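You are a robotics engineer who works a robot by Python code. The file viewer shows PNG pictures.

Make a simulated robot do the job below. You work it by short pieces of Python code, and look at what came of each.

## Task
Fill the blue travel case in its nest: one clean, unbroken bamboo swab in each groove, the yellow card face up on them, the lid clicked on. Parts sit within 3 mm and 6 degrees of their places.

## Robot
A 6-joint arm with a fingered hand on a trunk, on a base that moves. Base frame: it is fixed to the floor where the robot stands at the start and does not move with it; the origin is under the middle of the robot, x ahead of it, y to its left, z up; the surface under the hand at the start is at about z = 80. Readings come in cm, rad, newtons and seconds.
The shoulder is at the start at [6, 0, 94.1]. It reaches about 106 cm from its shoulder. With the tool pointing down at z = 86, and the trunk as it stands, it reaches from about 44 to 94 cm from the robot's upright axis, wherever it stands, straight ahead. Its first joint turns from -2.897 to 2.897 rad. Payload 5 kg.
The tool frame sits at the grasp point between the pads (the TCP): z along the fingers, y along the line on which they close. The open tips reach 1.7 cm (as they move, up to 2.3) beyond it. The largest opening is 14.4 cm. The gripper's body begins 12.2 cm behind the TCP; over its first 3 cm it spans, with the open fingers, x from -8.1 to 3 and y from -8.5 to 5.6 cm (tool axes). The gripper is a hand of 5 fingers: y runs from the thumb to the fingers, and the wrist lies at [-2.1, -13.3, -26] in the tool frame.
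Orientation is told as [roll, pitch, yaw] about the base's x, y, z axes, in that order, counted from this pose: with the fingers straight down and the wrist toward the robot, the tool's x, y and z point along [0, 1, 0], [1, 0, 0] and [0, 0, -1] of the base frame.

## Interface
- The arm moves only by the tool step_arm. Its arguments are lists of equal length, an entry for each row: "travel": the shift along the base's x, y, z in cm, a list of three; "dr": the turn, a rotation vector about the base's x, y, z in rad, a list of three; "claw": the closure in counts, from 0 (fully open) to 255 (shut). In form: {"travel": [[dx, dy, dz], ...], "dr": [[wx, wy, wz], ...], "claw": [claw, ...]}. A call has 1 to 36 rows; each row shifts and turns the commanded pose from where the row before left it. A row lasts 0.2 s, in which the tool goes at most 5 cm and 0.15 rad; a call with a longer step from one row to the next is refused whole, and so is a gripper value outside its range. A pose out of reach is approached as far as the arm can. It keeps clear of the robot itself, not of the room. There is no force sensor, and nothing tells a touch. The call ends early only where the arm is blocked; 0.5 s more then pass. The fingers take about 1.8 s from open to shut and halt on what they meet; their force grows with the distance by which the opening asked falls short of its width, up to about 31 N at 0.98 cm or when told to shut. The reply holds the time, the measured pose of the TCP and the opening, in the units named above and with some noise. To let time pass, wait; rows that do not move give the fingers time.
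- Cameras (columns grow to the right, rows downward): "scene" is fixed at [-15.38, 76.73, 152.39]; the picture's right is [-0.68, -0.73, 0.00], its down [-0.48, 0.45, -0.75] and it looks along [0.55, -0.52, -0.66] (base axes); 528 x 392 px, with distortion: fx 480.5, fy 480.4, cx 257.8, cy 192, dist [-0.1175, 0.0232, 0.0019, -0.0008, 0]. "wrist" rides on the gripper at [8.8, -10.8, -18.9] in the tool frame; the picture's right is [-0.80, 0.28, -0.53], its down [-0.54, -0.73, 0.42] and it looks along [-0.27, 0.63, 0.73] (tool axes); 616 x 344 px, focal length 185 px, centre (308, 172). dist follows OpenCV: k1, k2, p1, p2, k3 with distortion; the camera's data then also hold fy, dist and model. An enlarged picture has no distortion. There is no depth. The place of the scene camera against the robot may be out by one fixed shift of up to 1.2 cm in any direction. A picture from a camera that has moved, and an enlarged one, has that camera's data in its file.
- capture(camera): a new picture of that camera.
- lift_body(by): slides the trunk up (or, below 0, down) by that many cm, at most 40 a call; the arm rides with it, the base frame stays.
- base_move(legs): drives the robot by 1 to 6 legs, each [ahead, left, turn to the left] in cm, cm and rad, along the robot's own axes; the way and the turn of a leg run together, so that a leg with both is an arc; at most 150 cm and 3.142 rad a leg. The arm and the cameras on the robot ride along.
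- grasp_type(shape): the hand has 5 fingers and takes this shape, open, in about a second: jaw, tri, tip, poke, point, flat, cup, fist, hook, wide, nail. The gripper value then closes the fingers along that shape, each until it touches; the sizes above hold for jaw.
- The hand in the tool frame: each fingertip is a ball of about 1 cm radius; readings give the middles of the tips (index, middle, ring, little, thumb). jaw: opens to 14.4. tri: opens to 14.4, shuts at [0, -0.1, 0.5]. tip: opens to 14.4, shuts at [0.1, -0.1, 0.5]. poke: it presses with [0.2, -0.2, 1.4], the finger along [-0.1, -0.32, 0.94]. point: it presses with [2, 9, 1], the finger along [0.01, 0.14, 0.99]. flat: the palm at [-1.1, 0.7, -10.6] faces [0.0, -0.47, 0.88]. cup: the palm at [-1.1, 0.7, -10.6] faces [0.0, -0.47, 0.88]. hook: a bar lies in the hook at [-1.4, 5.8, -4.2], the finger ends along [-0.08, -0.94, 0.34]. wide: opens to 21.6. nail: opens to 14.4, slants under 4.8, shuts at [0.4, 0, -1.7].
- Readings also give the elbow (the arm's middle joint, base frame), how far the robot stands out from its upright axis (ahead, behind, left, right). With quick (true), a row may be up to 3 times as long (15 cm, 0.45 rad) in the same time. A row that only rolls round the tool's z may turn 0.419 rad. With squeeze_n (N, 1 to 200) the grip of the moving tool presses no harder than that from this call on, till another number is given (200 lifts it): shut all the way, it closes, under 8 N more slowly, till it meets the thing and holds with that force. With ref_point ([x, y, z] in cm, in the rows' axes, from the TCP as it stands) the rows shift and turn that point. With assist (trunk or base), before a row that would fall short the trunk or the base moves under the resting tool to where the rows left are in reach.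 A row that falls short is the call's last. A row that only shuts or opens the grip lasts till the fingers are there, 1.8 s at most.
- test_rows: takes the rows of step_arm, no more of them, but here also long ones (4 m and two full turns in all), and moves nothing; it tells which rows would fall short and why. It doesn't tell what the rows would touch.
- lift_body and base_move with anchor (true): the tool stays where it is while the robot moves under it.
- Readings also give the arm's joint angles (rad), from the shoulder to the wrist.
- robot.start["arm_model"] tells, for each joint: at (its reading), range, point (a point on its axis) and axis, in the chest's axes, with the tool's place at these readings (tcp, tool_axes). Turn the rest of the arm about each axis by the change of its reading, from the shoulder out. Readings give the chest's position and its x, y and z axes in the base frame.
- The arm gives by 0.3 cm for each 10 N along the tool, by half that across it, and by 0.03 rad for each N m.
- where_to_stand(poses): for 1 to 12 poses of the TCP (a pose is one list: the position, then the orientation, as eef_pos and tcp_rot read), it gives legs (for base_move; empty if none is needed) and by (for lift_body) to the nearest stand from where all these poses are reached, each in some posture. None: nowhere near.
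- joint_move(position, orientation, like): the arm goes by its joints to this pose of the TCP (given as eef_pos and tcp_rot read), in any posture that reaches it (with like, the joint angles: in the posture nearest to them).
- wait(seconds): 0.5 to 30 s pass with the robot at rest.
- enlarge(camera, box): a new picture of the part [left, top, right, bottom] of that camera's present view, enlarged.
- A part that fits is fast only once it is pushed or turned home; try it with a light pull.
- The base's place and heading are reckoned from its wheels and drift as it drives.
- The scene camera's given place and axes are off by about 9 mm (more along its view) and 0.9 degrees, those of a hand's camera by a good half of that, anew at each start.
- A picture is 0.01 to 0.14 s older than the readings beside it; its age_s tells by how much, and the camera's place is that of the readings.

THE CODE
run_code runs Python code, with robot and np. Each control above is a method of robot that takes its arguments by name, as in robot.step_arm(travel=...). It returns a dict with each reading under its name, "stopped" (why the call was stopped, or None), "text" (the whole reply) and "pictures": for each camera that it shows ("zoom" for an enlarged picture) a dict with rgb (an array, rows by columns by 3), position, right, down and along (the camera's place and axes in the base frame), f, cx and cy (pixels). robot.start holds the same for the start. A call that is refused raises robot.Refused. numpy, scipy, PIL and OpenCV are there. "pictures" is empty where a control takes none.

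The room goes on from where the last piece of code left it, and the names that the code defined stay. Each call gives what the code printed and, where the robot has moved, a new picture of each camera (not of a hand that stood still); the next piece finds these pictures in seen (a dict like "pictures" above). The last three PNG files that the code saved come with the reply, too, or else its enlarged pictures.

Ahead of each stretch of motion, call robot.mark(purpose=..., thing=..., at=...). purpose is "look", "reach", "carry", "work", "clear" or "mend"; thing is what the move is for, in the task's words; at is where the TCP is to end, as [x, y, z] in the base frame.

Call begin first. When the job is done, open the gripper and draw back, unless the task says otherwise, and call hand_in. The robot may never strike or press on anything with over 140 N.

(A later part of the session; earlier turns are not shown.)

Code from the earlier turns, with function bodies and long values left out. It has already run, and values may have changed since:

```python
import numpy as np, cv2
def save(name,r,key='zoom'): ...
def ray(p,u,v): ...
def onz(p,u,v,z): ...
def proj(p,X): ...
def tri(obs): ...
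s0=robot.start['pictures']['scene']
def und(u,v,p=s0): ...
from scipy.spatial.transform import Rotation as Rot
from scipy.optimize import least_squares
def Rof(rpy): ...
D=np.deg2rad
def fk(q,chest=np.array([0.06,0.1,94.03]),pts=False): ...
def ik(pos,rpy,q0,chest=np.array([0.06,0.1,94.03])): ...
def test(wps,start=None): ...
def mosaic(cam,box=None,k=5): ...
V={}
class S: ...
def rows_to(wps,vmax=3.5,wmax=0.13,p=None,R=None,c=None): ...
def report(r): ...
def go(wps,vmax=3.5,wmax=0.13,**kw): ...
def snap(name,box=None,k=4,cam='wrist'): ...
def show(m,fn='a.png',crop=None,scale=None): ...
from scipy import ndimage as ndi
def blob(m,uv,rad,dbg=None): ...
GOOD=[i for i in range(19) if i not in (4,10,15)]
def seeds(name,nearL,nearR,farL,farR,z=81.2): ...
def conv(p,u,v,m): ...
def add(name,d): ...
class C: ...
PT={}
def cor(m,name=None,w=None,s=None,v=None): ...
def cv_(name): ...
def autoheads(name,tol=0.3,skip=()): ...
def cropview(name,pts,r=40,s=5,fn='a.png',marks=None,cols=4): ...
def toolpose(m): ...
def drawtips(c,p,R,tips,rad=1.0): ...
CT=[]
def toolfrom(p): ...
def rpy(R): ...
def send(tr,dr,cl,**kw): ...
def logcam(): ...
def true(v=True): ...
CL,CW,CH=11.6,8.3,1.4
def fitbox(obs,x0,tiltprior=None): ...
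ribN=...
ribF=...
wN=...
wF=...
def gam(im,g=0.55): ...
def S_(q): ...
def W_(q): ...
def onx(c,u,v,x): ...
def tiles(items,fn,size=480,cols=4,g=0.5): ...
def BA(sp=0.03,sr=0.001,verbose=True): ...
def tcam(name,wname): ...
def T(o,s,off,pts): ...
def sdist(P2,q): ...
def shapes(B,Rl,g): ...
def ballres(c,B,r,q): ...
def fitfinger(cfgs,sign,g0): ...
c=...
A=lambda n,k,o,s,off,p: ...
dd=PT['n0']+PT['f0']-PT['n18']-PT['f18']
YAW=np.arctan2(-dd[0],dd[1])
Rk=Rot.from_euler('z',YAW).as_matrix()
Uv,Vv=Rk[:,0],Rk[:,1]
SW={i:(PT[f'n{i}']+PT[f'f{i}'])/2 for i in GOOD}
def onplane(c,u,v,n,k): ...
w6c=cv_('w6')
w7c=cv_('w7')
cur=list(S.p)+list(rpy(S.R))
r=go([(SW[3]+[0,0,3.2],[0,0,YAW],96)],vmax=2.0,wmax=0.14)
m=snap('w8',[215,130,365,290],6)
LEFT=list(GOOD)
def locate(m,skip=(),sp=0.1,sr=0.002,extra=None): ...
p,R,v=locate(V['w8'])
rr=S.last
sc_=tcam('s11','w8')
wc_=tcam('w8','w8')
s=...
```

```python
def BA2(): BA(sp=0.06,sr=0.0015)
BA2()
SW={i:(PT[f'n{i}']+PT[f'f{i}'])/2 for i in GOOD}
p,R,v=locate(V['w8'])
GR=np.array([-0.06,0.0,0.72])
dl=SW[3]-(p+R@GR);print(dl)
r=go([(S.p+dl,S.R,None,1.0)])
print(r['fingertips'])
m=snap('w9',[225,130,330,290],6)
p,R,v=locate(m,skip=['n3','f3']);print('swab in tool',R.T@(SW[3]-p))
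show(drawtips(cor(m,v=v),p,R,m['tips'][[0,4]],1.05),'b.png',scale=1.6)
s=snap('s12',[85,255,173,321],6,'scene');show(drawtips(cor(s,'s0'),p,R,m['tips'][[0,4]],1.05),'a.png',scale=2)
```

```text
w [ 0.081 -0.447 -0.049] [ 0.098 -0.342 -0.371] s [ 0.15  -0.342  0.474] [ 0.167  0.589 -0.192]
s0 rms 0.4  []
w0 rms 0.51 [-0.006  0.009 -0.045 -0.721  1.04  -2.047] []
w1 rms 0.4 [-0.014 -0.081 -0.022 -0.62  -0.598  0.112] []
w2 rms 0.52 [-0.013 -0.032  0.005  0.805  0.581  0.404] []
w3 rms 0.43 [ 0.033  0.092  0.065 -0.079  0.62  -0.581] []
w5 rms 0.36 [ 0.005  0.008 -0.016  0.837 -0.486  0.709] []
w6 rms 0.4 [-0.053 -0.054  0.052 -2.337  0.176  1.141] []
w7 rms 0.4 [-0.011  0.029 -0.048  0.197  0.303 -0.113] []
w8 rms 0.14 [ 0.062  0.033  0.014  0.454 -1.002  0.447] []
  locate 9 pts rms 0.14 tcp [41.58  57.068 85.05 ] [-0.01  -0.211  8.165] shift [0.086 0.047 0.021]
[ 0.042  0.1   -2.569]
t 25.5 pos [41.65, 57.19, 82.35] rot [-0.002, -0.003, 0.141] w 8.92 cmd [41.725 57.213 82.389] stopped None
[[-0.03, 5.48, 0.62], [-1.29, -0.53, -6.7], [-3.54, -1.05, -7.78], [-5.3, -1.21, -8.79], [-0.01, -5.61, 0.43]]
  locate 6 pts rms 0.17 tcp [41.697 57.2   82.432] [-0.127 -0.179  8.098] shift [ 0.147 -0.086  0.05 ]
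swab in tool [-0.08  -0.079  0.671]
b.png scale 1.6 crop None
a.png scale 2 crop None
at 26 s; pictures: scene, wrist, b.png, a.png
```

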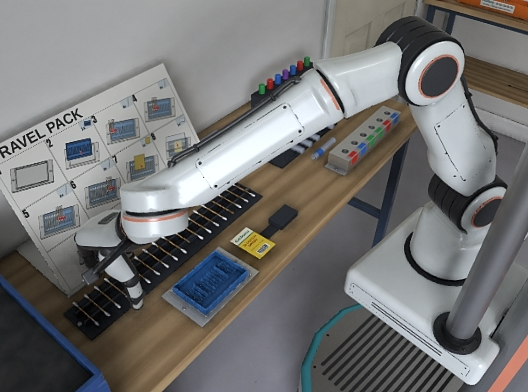

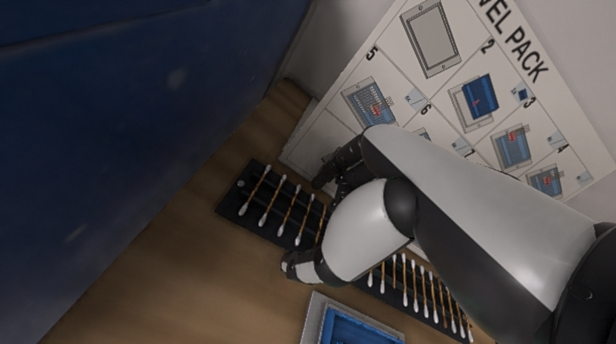

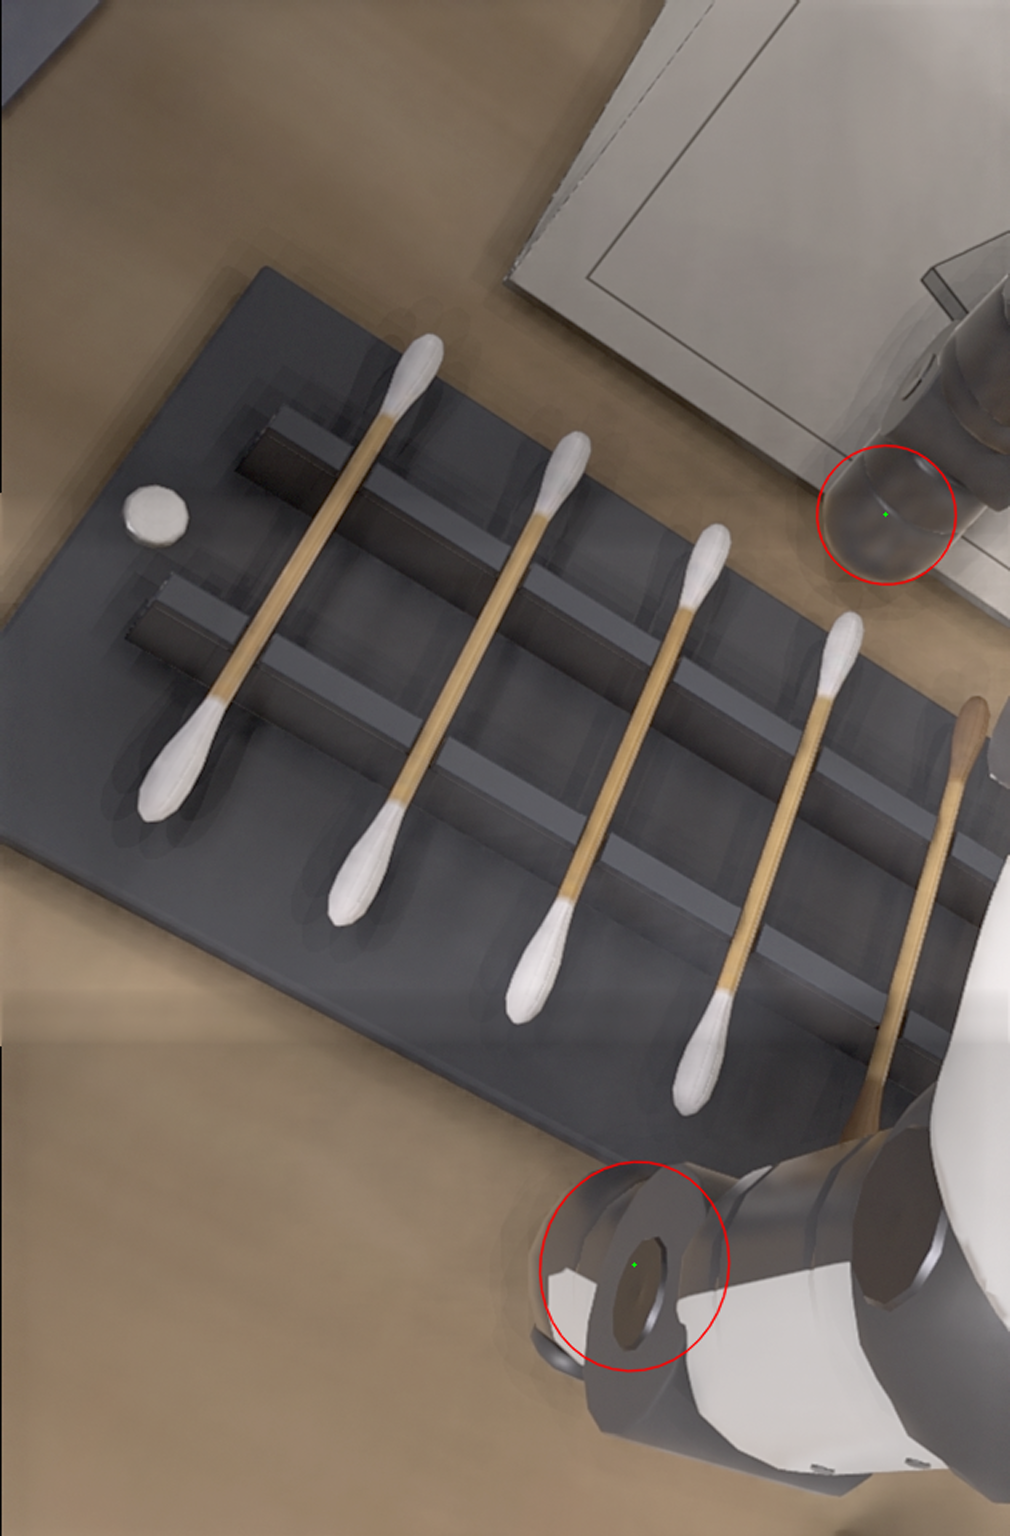

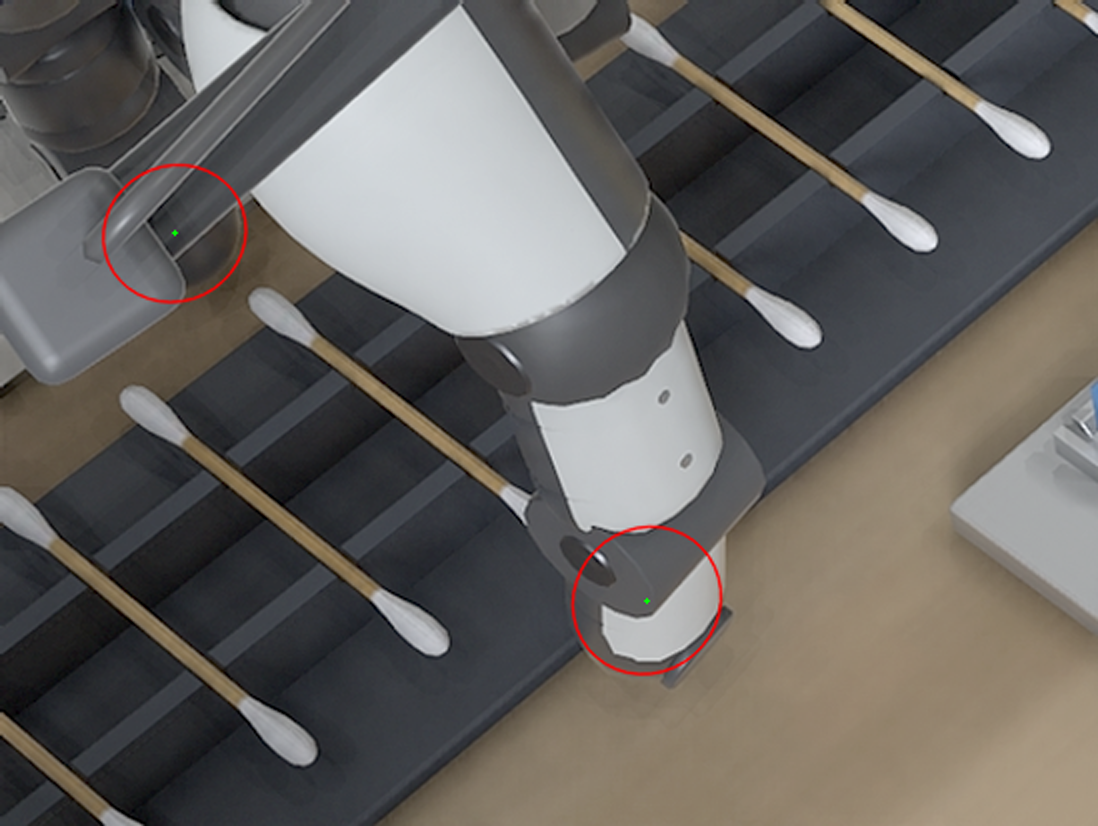

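```python
r=send([[0,0,0]],[[0,0,0]],[255],squeeze_n=3)
print(r['fingertips'])
m=snap('w10',[225,130,330,290],6)
p,R,v=locate(m,skip=['n3','f3']);print('swab in tool',R.T@(SW[3]-p))
show(drawtips(cor(m,v=v),p,R,m['tips'][[0,4]],1.05),'b.png',scale=1.6)
```

```text
t 26.8 pos [41.62, 57.2, 82.52] rot [-0.002, -0.004, 0.141] w 7.04 cmd [41.725 57.213 82.389] stopped None
[[0.05, 4.37, 0.28], [-1.24, -0.48, -7.36], [-3.44, -0.94, -8.33], [-5.07, -1.07, -9.17], [0.05, -4.76, 0.39]]
  locate 6 pts rms 0.22 tcp [41.695 57.216 82.54 ] [-0.127 -0.171  8.131] shift [ 0.084 -0.052 -0.014]
swab in tool [-0.096 -0.079  0.779]
b.png scale 1.6 crop None
at 27 s; pictures: scene, wrist, b.png
```

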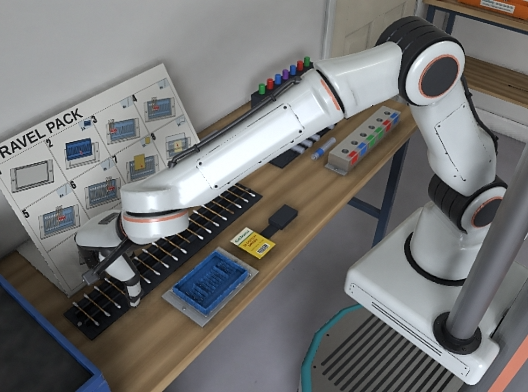

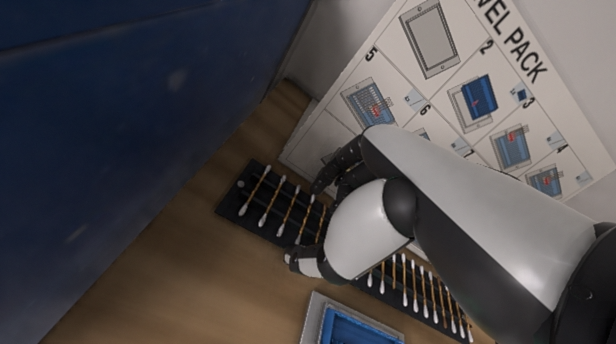

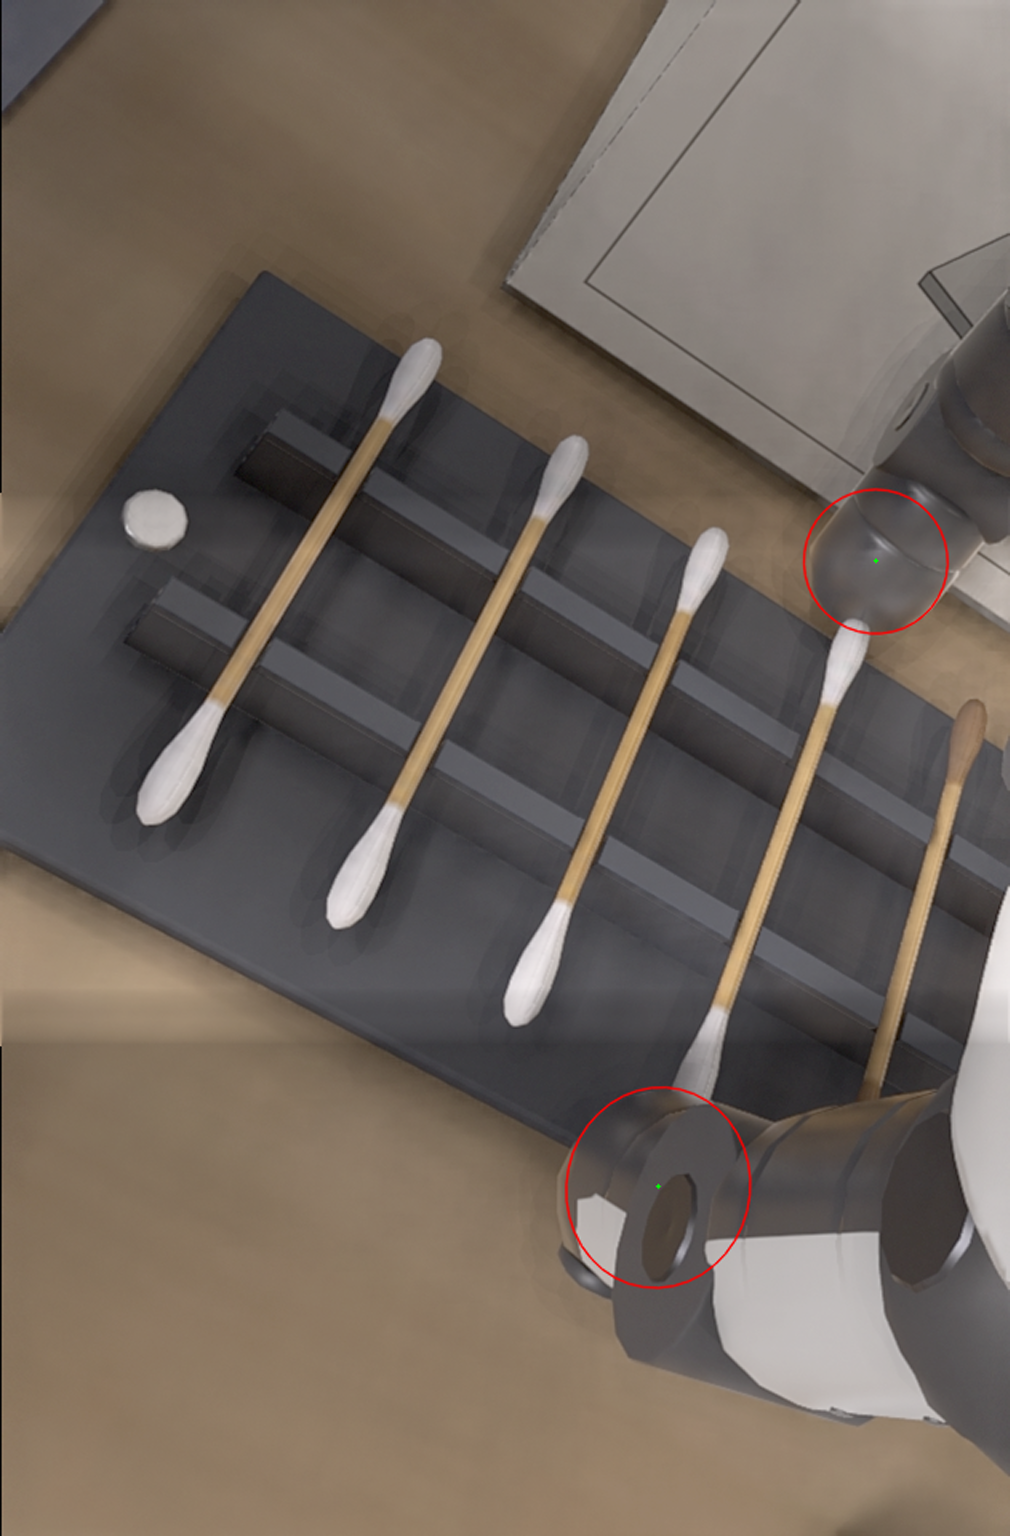

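```python
robot.mark(purpose='carry',thing='bamboo swab',at=[30.85,48.35,83.8])
LEFT.remove(3)
r=go([(S.p+[0,0,2.4],S.R,None,0.8)])
print(r['fingertips'])
m=snap('w11',[225,130,330,290],6)
p,R,v=locate(m)
show(drawtips(cor(m,v=v),p,R,m['tips'][[0,4]],1.05),'b.png',scale=1.6)
```

```text
t 28.0 pos [41.65, 57.29, 84.88] rot [-0.002, -0.004, 0.141] w 7.0 cmd [41.725 57.213 84.789] stopped None
[[0.05, 4.39, 0.18], [-1.2, -0.47, -7.52], [-3.47, -0.92, -8.65], [-5.19, -1.0, -9.46], [0.0, -4.59, 0.42]]
  locate 5 pts rms 0.36 tcp [41.718 57.258 84.885] [-0.045 -0.192  8.144] shift [-0.006 -0.019  0.043]
b.png scale 1.6 crop None
at 28 s; pictures: scene, wrist, b.png
```

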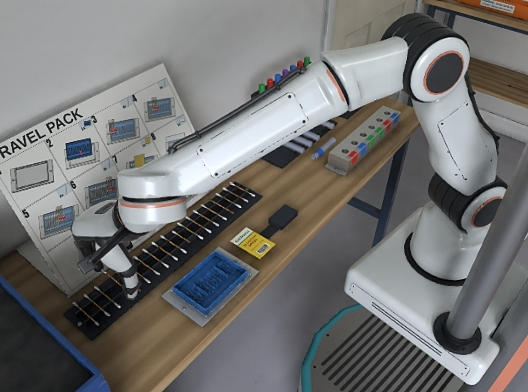

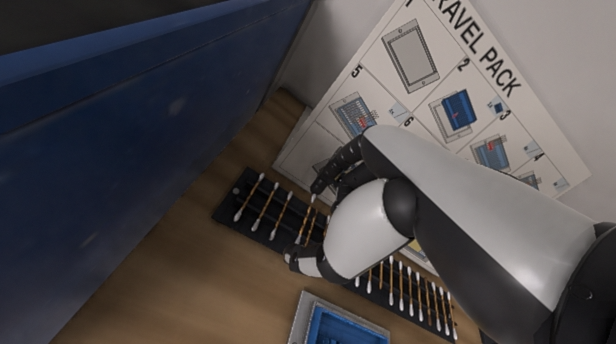

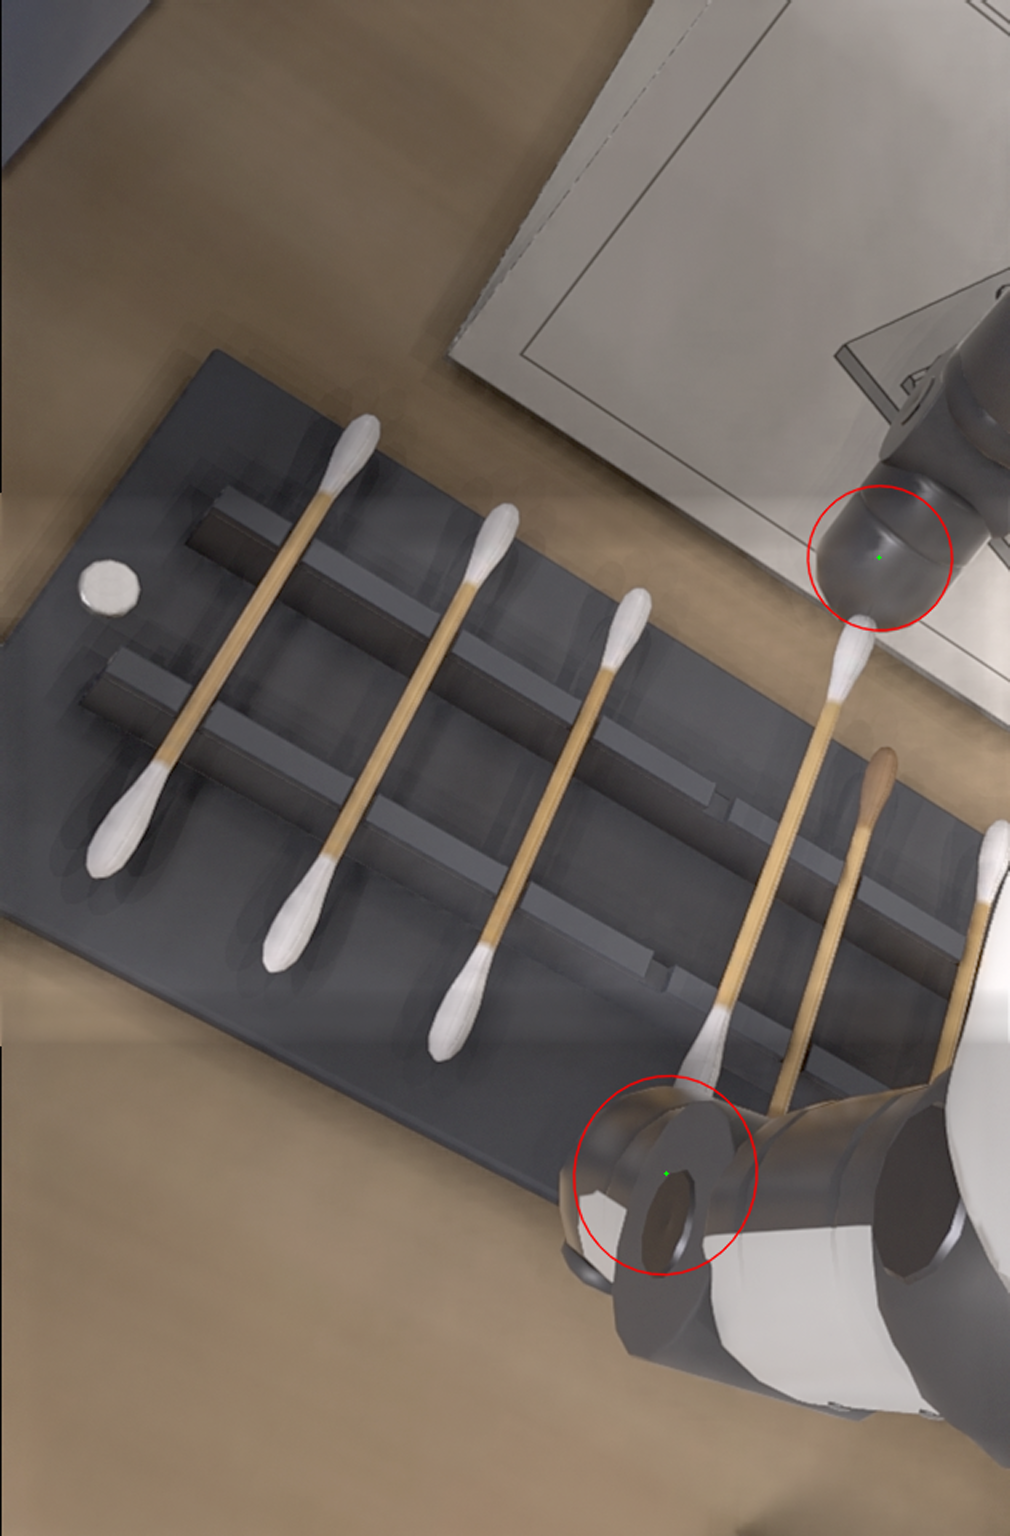

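```python
s9c=cor(V['s9'],'s0');w6c=cv_('w6');a,b=CW/2,CL/2
obs=[(s9c,(a,b,CH),(82.3,266)),(s9c,(-a,b,CH),(283,409)),(s9c,(-a,-b,CH),(536.7,165.8)),(s9c,(a,-b,CH),(339.3,41.5)),
     (w6c,(a,b,CH),(778,845.5)),(w6c,(-a,b,CH),(532.8,907.7)),(w6c,(-a,-b,CH),(651.3,1349))]
x,e=fitbox(obs,[31.5,43,82,0,0,D(8)],0.0005);print(x[:3],np.rad2deg(x[3:]),e.round(1))
CC=x[:3].copy();CY=x[5];Rc=Rot.from_euler('z',CY).as_matrix()
print('ridges',np.mean([Rc.T@(tri([(s9c,130+ribN[j][0]/4,70+ribN[j][1]/4),(w6c,500+wN[j][0]/3,820+wN[j][1]/3)])[0]-CC)-[0,5.6-.7*(j+1),0] for j in (0,1,2,4,5,6,7,8,9,10)],0),np.mean([Rc.T@(tri([(s9c,130+ribF[j][0]/4,70+ribF[j][1]/4),(w6c,500+wF[j][0]/3,820+wF[j][1]/3)])[0]-CC)-[0,5.6-.7*(j+1),0] for j in (0,1,2,4,5,6,7,8,9,10)],0))
def groove(g,z): return np.r_[(CC+Rc@[0,5.25-0.7*(g-1),0])[:2],z]
def camtool(m):
    c=cor(m);p,R=toolfrom(m);o=dict(c);o.update(position=R.T@(c['position']-p),right=R.T@c['right'],down=R.T@c['down'],along=R.T@c['along']);return o
def samp(im,P): return np.stack([ndi.map_coordinates(im[...,k].astype(np.float32),[P[...,1]-.5,P[...,0]-.5],order=1) for k in range(3)],-1)
def junctions(c,A,B,wid=14):
    """stem centre line and the two stem/head junctions, near the guess A (near end) .. B (far end)"""
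    a,b=proj(c,A)[0],proj(c,B)[0]
    for it in range(2):
        L=np.linalg.norm(b-a);t=(b-a)/L;n=np.array([-t[1],t[0]])
        ss=np.linspace(0.12,0.88,25)*L;oo=np.arange(-wid,wid+.01,.25);cen=[]
        I=samp(c['rgb'],a+ss[:,None,None]*t+oo[None,:,None]*n);w=ndi.gaussian_filter1d(I[...,0]-I[...,2],2,axis=1)
        for row in w:
            th_=max(row.max()*0.55,20);lab,k=ndi.label(row>th_)
            if k==0: cen.append(np.nan);continue
            cs=np.array([oo[lab==i].mean() for i in range(1,k+1)]);cen.append(cs[np.argmin(abs(cs))])
        cen=np.array(cen);ok=np.isfinite(cen)
        s=least_squares(lambda q:q[0]+q[1]*ss[ok]/L-cen[ok],[np.median(cen[ok]),0],loss='cauchy',f_scale=0.5).x
        a,b=a+s[0]*n,b+(s[0]+s[1])*n;wid=9
    L=np.linalg.norm(b-a);t=(b-a)/L;n=np.array([-t[1],t[0]]);out=[]
    for e,sg in((a,-1),(b,1)):
        ss=np.arange(-22,22.01,.25);I=samp(c['rgb'],e+sg*ss[:,None,None]*t+np.array([-1.5,0,1.5])[None,:,None]*n).mean(1)
        w=I[:,2]/np.maximum(I[:,0],1);g=ndi.gaussian_filter1d(w,5,order=1);out.append(e+sg*ss[np.argmax(g)]*t)
    return out
c9=cor(V['w9'],v=locate(V['w9'],skip=['n3','f3'])[2]);hs=[]
for i in(0,1,2,3):
    J=junctions(c9,SW[i]-2.25*Uv,SW[i]+2.25*Uv);hs.append([Rk.T@(onz(c9,*j,SW[i][2])-SW[i]) for j in J]);print(i,hs[-1])
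JN,JF=np.mean(hs,0)[:,0];print(JN,JF)
def inhand(m,x0=-0.08,dz=0.35,dbg=None):
    c=camtool(m);tp=m['tips'];zn,zf=tp[4][2]+dz,tp[0][2]+dz;yc=(tp[4][1]+tp[0][1])/2+0.0
    def pts(x): 
        d=np.array([(x[2]-x[0]),7.5,x[3]-x[1]]);d/=np.linalg.norm(d);ce=np.array([(x[0]+x[2])/2,x[4],(x[1]+x[3])/2]);return ce,d
    xi=np.array([x0,zn,x0,zf,yc]);ce,d=pts(xi);J=np.array(junctions(c,ce+JN*d,ce+JF*d))
    def f(x):
        ce,d=pts(x);return np.r_[(proj(c,np.array([ce+JN*d,ce+JF*d]))-J).ravel()/0.6,(x-xi)/[0.06,0.12,0.06,0.12,0.15]]
    s=least_squares(f,xi);ce,d=pts(s.x)
    print('  in hand',ce,'dir',d,'res',s.fun.round(1),'tips',tp[0],tp[4])
    return ce,d,J
for nm in('w10','w11'): ce,d,J=inhand(V[nm])
```

```text
[31.566 43.107 80.707] [-0.001  0.003  8.283] [-0.9 -0.8  0.3  0.3 -0.2 -0.4 -0.1  0.4  0.6 -0.1 -0.6  1.  -0.6 -0.3 -0.1  0.1]
ridges [-1.786  0.032  0.766] [1.7   0.048 0.915]
  locate 6 pts rms 0.17 tcp [41.692 57.196 82.433] [-0.132 -0.189  8.09 ] shift [ 0.147 -0.086  0.05 ]
0 [array([-2.16 ,  0.003,  0.   ]), array([ 2.281, -0.004,  0.   ])]
1 [array([-2.158,  0.   ,  0.   ]), array([ 2.275, -0.003,  0.   ])]
2 [array([-2.155, -0.002,  0.   ]), array([ 2.264, -0.007,  0.   ])]
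3 [array([-2.158, -0.002,  0.   ]), array([ 2.264, -0.006,  0.   ])]
-2.1578682431066682 2.271153824246049
  in hand [-0.098 -0.277  0.605] dir [ 0.006  0.999 -0.044] res [ 0.  -0.5 -0.2  0.5 -0.7  0.2  0.1 -1.6 -0.5] tips [0.05 4.37 0.28] [ 0.05 -4.76  0.39]
  in hand [-0.11  -0.256  0.541] dir [ 0.006  0.998 -0.069] res [ 0.1 -0.6 -0.3  0.6 -0.9  0.2 -0.1 -2.1 -1. ] tips [0.05 4.39 0.18] [ 0.   -4.59  0.42]
at 28 s; pictures: none, as the robot has not moved
```

```python
Rp=Rof([0,0,CY]);ZR=83.7
def place_target(g,ce):
    X=groove(g,0)+Rc@[0,{1:-0.07,16:0.07}.get(g,0),0]
    p=X-Rp@np.array([ce[0],ce[1]+0.05,0]);p[2]=ZR;return p
pt=place_target(1,ce);print(pt)
r=go([(pt+[0,0,1.1],Rp,None,3.0),(pt+[0,0,0.3],Rp,None,0.5)])
true()
m=snap('w12',[205,150,345,290],6)
ce,d,J=inhand(m)
def drawcase(c,im=None,extra=()):
    im=gam(c['rgb'],0.65) if im is None else im
    def L(P,col): 
        q=proj(c,np.array([CC+Rc@np.array(p) for p in P]));cv2.polylines(im,[np.int32((q-.5)*16)],False,col,1,cv2.LINE_AA,4)
    a,b=CW/2,CL/2
    L([(a,b,CH),(-a,b,CH),(-a,-b,CH),(a,-b,CH),(a,b,CH)],(255,0,0))
    for j in(1,2,3,5,6,7,8,9,10,11,13,14,15): L([(-1.75,5.6-.7*j,0.84),(1.75,5.6-.7*j,0.84)],(255,255,0))
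    for k in('nsL','nsR'): uv=proj(c,PT[k])[0];cv2.circle(im,(int(uv[0]),int(uv[1])),2,(255,0,0),-1)
    return im
show(drawcase(cor(m)),'b.png',scale=1.8)
s=snap('s13',[160,243,262,330],6,'scene');show(s,'a.png',scale=1.6)
```

```text
[31.008 48.371 83.7  ]
t 29.8 pos [30.99, 48.37, 83.96] rot [-0.002, -0.004, 0.141] w 7.0 cmd [31.008 48.371 84.   ] stopped None
  true [30.988 48.321 83.896] [-0.03  -0.201  8.059] err [-0.02  -0.051 -0.104]
  in hand [-0.105 -0.259  0.549] dir [ 0.007  0.998 -0.068] res [ 0.1 -0.6 -0.3  0.6 -0.9  0.3  0.  -2.  -1.1] tips [0.05 4.39 0.18] [ 0.   -4.59  0.42]
b.png scale 1.8 crop None
a.png scale 1.6 crop None
at 30 s; pictures: scene, wrist, b.png, a.png
```

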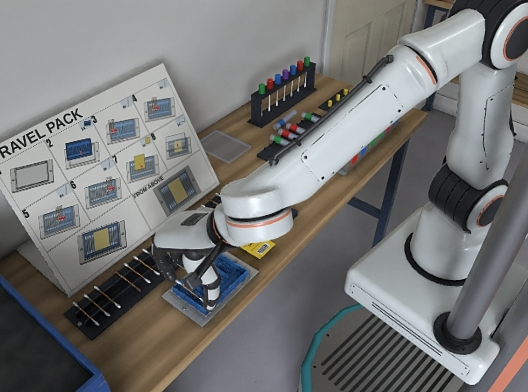

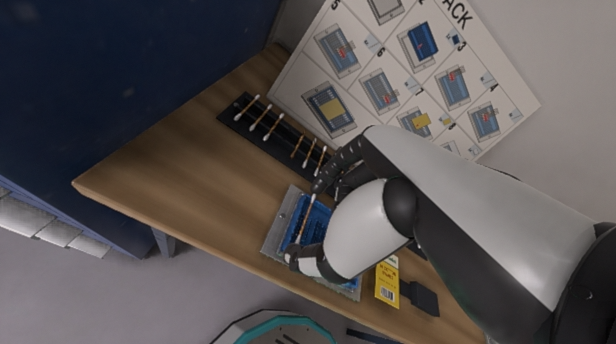

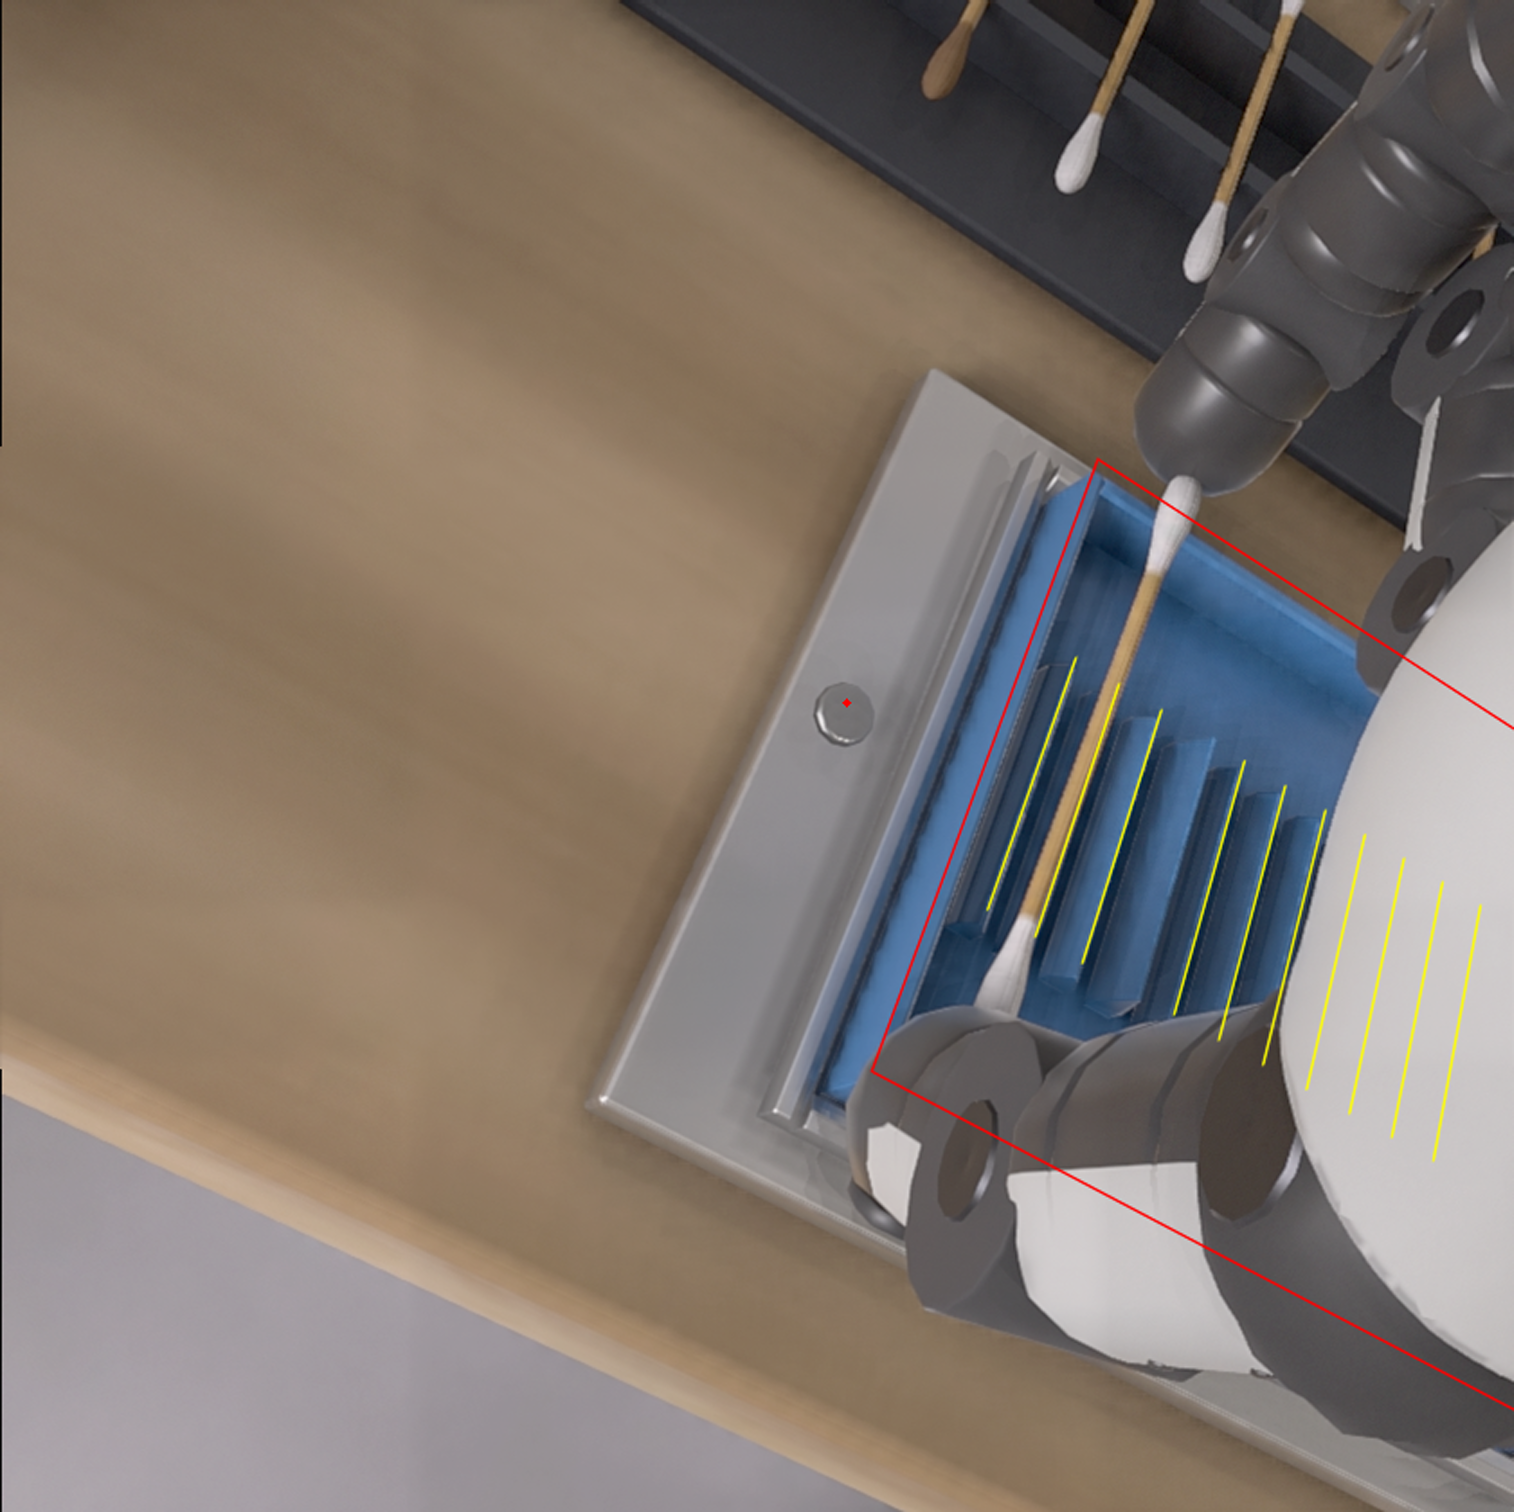

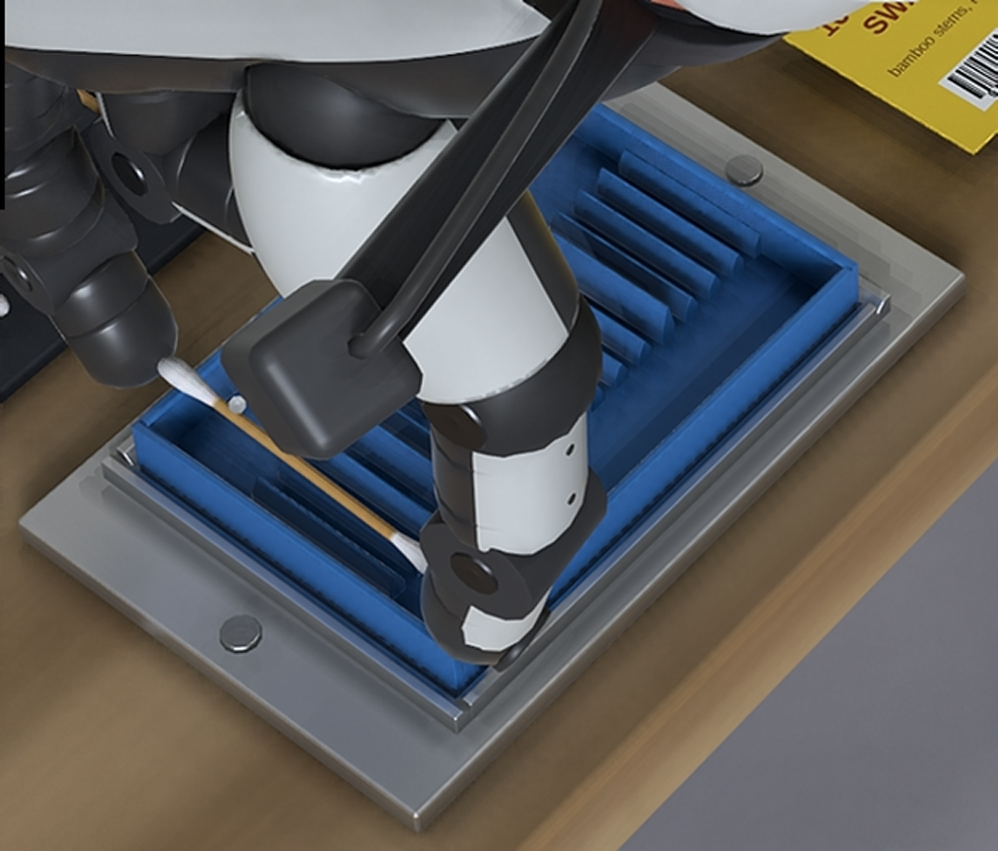

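```python
m=V['w12']
CFL=CC+Rc@[CW/2,CL/2,CH]
ex=[(PT['nsL'],np.array([844.5,712])/1.8,'ns'),(CFL,np.array([1100,473])/1.8,'cfl'),(PT['nestFL'],np.array([933,367])/1.8,'a'),(PT['nestNL'],np.array([594,1106])/1.8,'b')]
p,R,v=locate(m,extra=ex,skip=['f5','f6','n7','f7'])
c12=cor(m,v=v);print([ (k,(proj(c12,X)[0]-q).round(1)) for X,q,k in ex])
def where(p,R,ce,d,g):
    X=Rc.T@(p+R@ce-groove(g,0));dd=Rc.T@R@d;print(f'  swab vs groove {g}: along {X[0]:.3f} across {X[1]:.3f} z {X[2]:.2f} yaw {np.rad2deg(dd[1]):.2f}');return X,dd
where(p,R,ce,d,1)
im=drawcase(c12);show(im,'b.png',crop=[400,190,800,650],scale=3.5)
```

```text
locate 6 pts rms 1.38 tcp [31.127 48.352 83.925] [-0.058 -0.265  8.172] shift [0.139 0.032 0.029]
[('ns', array([-1.2,  1.1])), ('cfl', array([-3. , -2.1])), ('a', array([-0. ,  2.2])), ('b', array([ 1.2, -0.2]))]
  swab vs groove 1: along 0.064 across -0.101 z 83.37 yaw 0.32
b.png scale 3.5 crop [400, 190, 800, 650]
at 30 s; pictures: b.png
```

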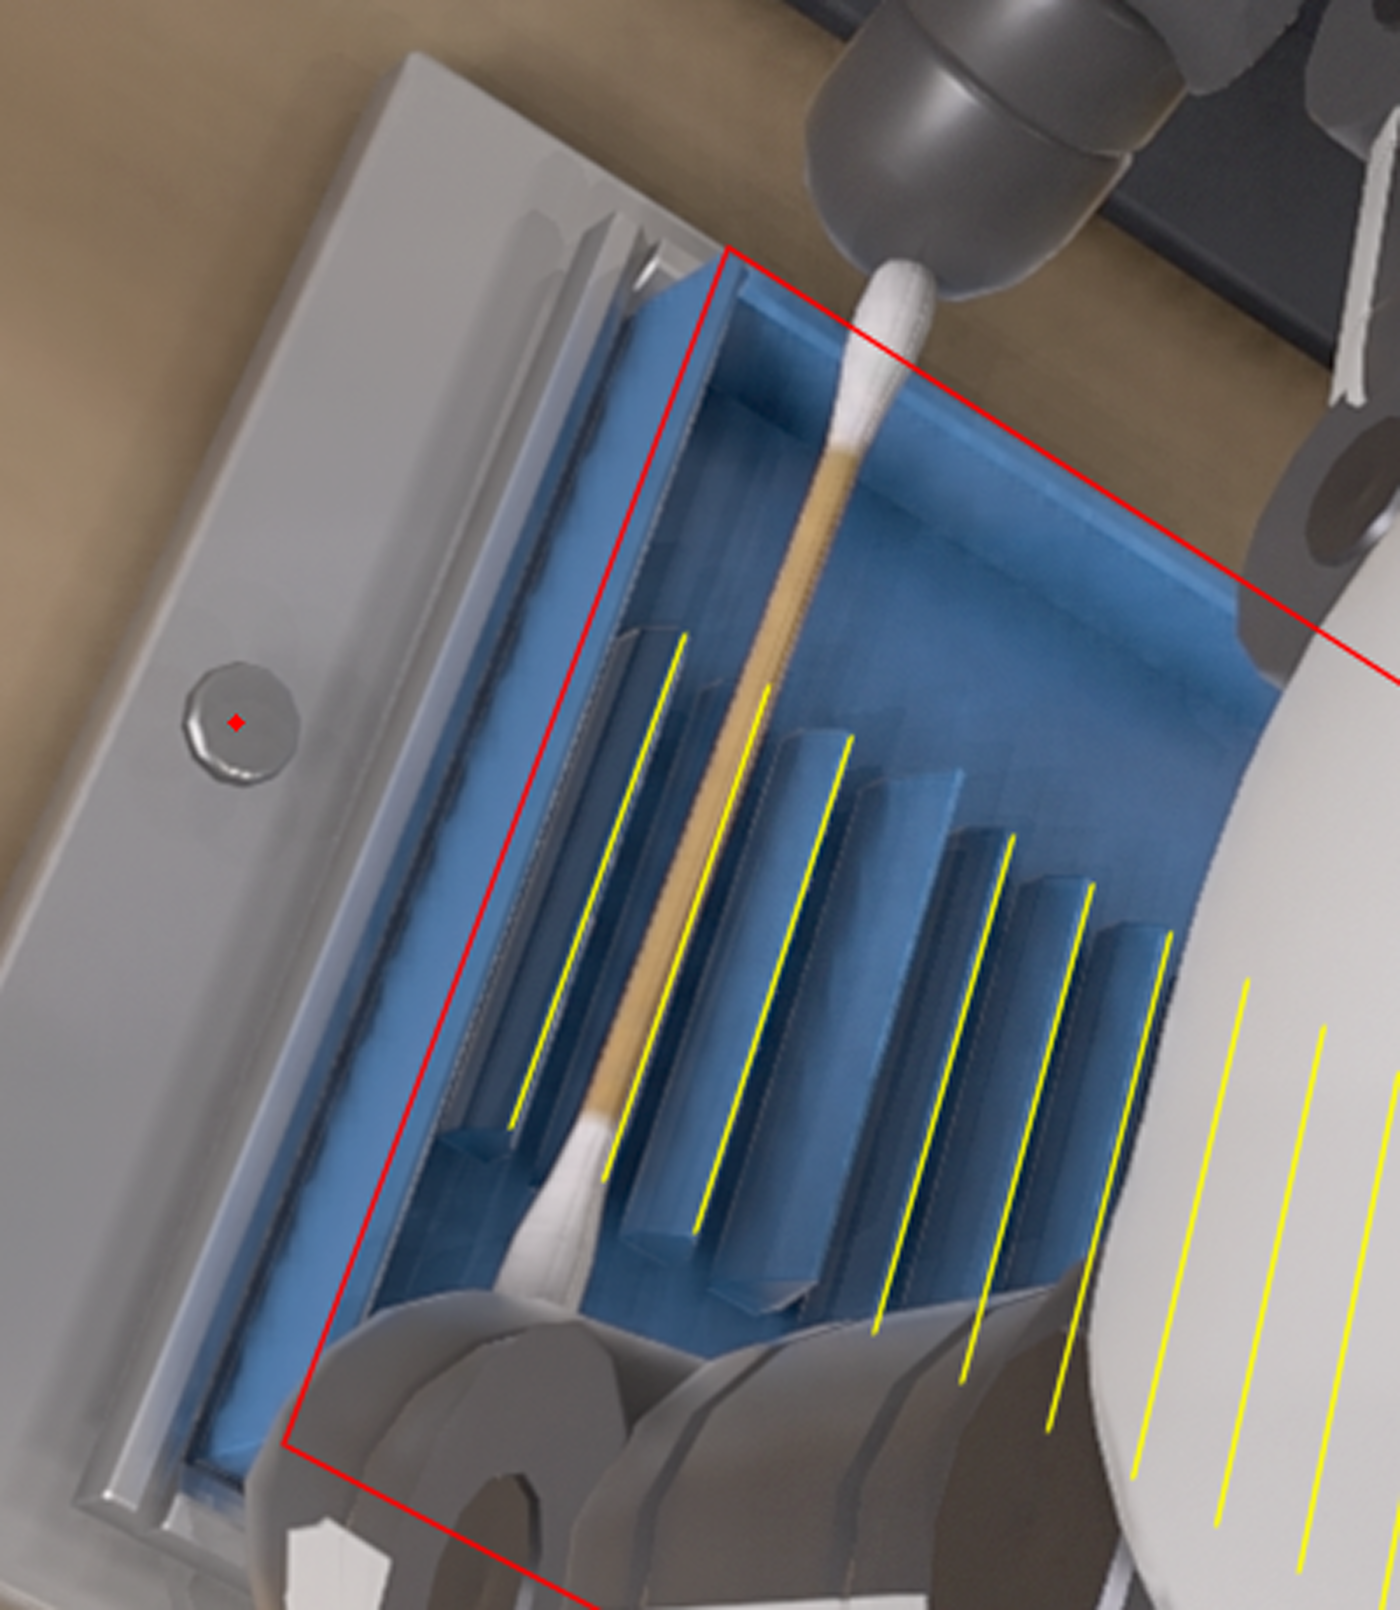

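```python
REF=dict(c12)
r=go([(S.p+Rc@[-0.09,0.02,-0.27],S.R,None,0.5)])
robot.mark(purpose='clear',thing='bamboo swab',at=[float(a) for a in S.p])
r=send([[0,0,0]],[[0,0,0]],[96]);print(r['fingertips'])
m=snap('w13',[245,170,345,275],6)
show(gam(m['rgb'],0.7),'b.png',scale=2.2)
s=snap('s14',[160,243,262,330],6,'scene');show(s,'a.png',scale=1.6)
```

```text
t 30.3 pos [30.92, 48.52, 83.62] rot [-0.002, -0.004, 0.141] w 7.0 cmd [30.916 48.378 83.73 ] stopped None
t 31.8 pos [30.92, 48.52, 83.66] rot [-0.002, -0.004, 0.141] w 8.88 cmd [30.916 48.378 83.73 ] stopped None
[[-0.03, 5.52, 0.54], [-1.3, -0.57, -6.7], [-3.58, -0.99, -7.87], [-5.27, -1.18, -8.85], [0.06, -5.66, 0.47]]
b.png scale 2.2 crop None
a.png scale 1.6 crop None
at 32 s; pictures: scene, wrist, b.png, a.png
```

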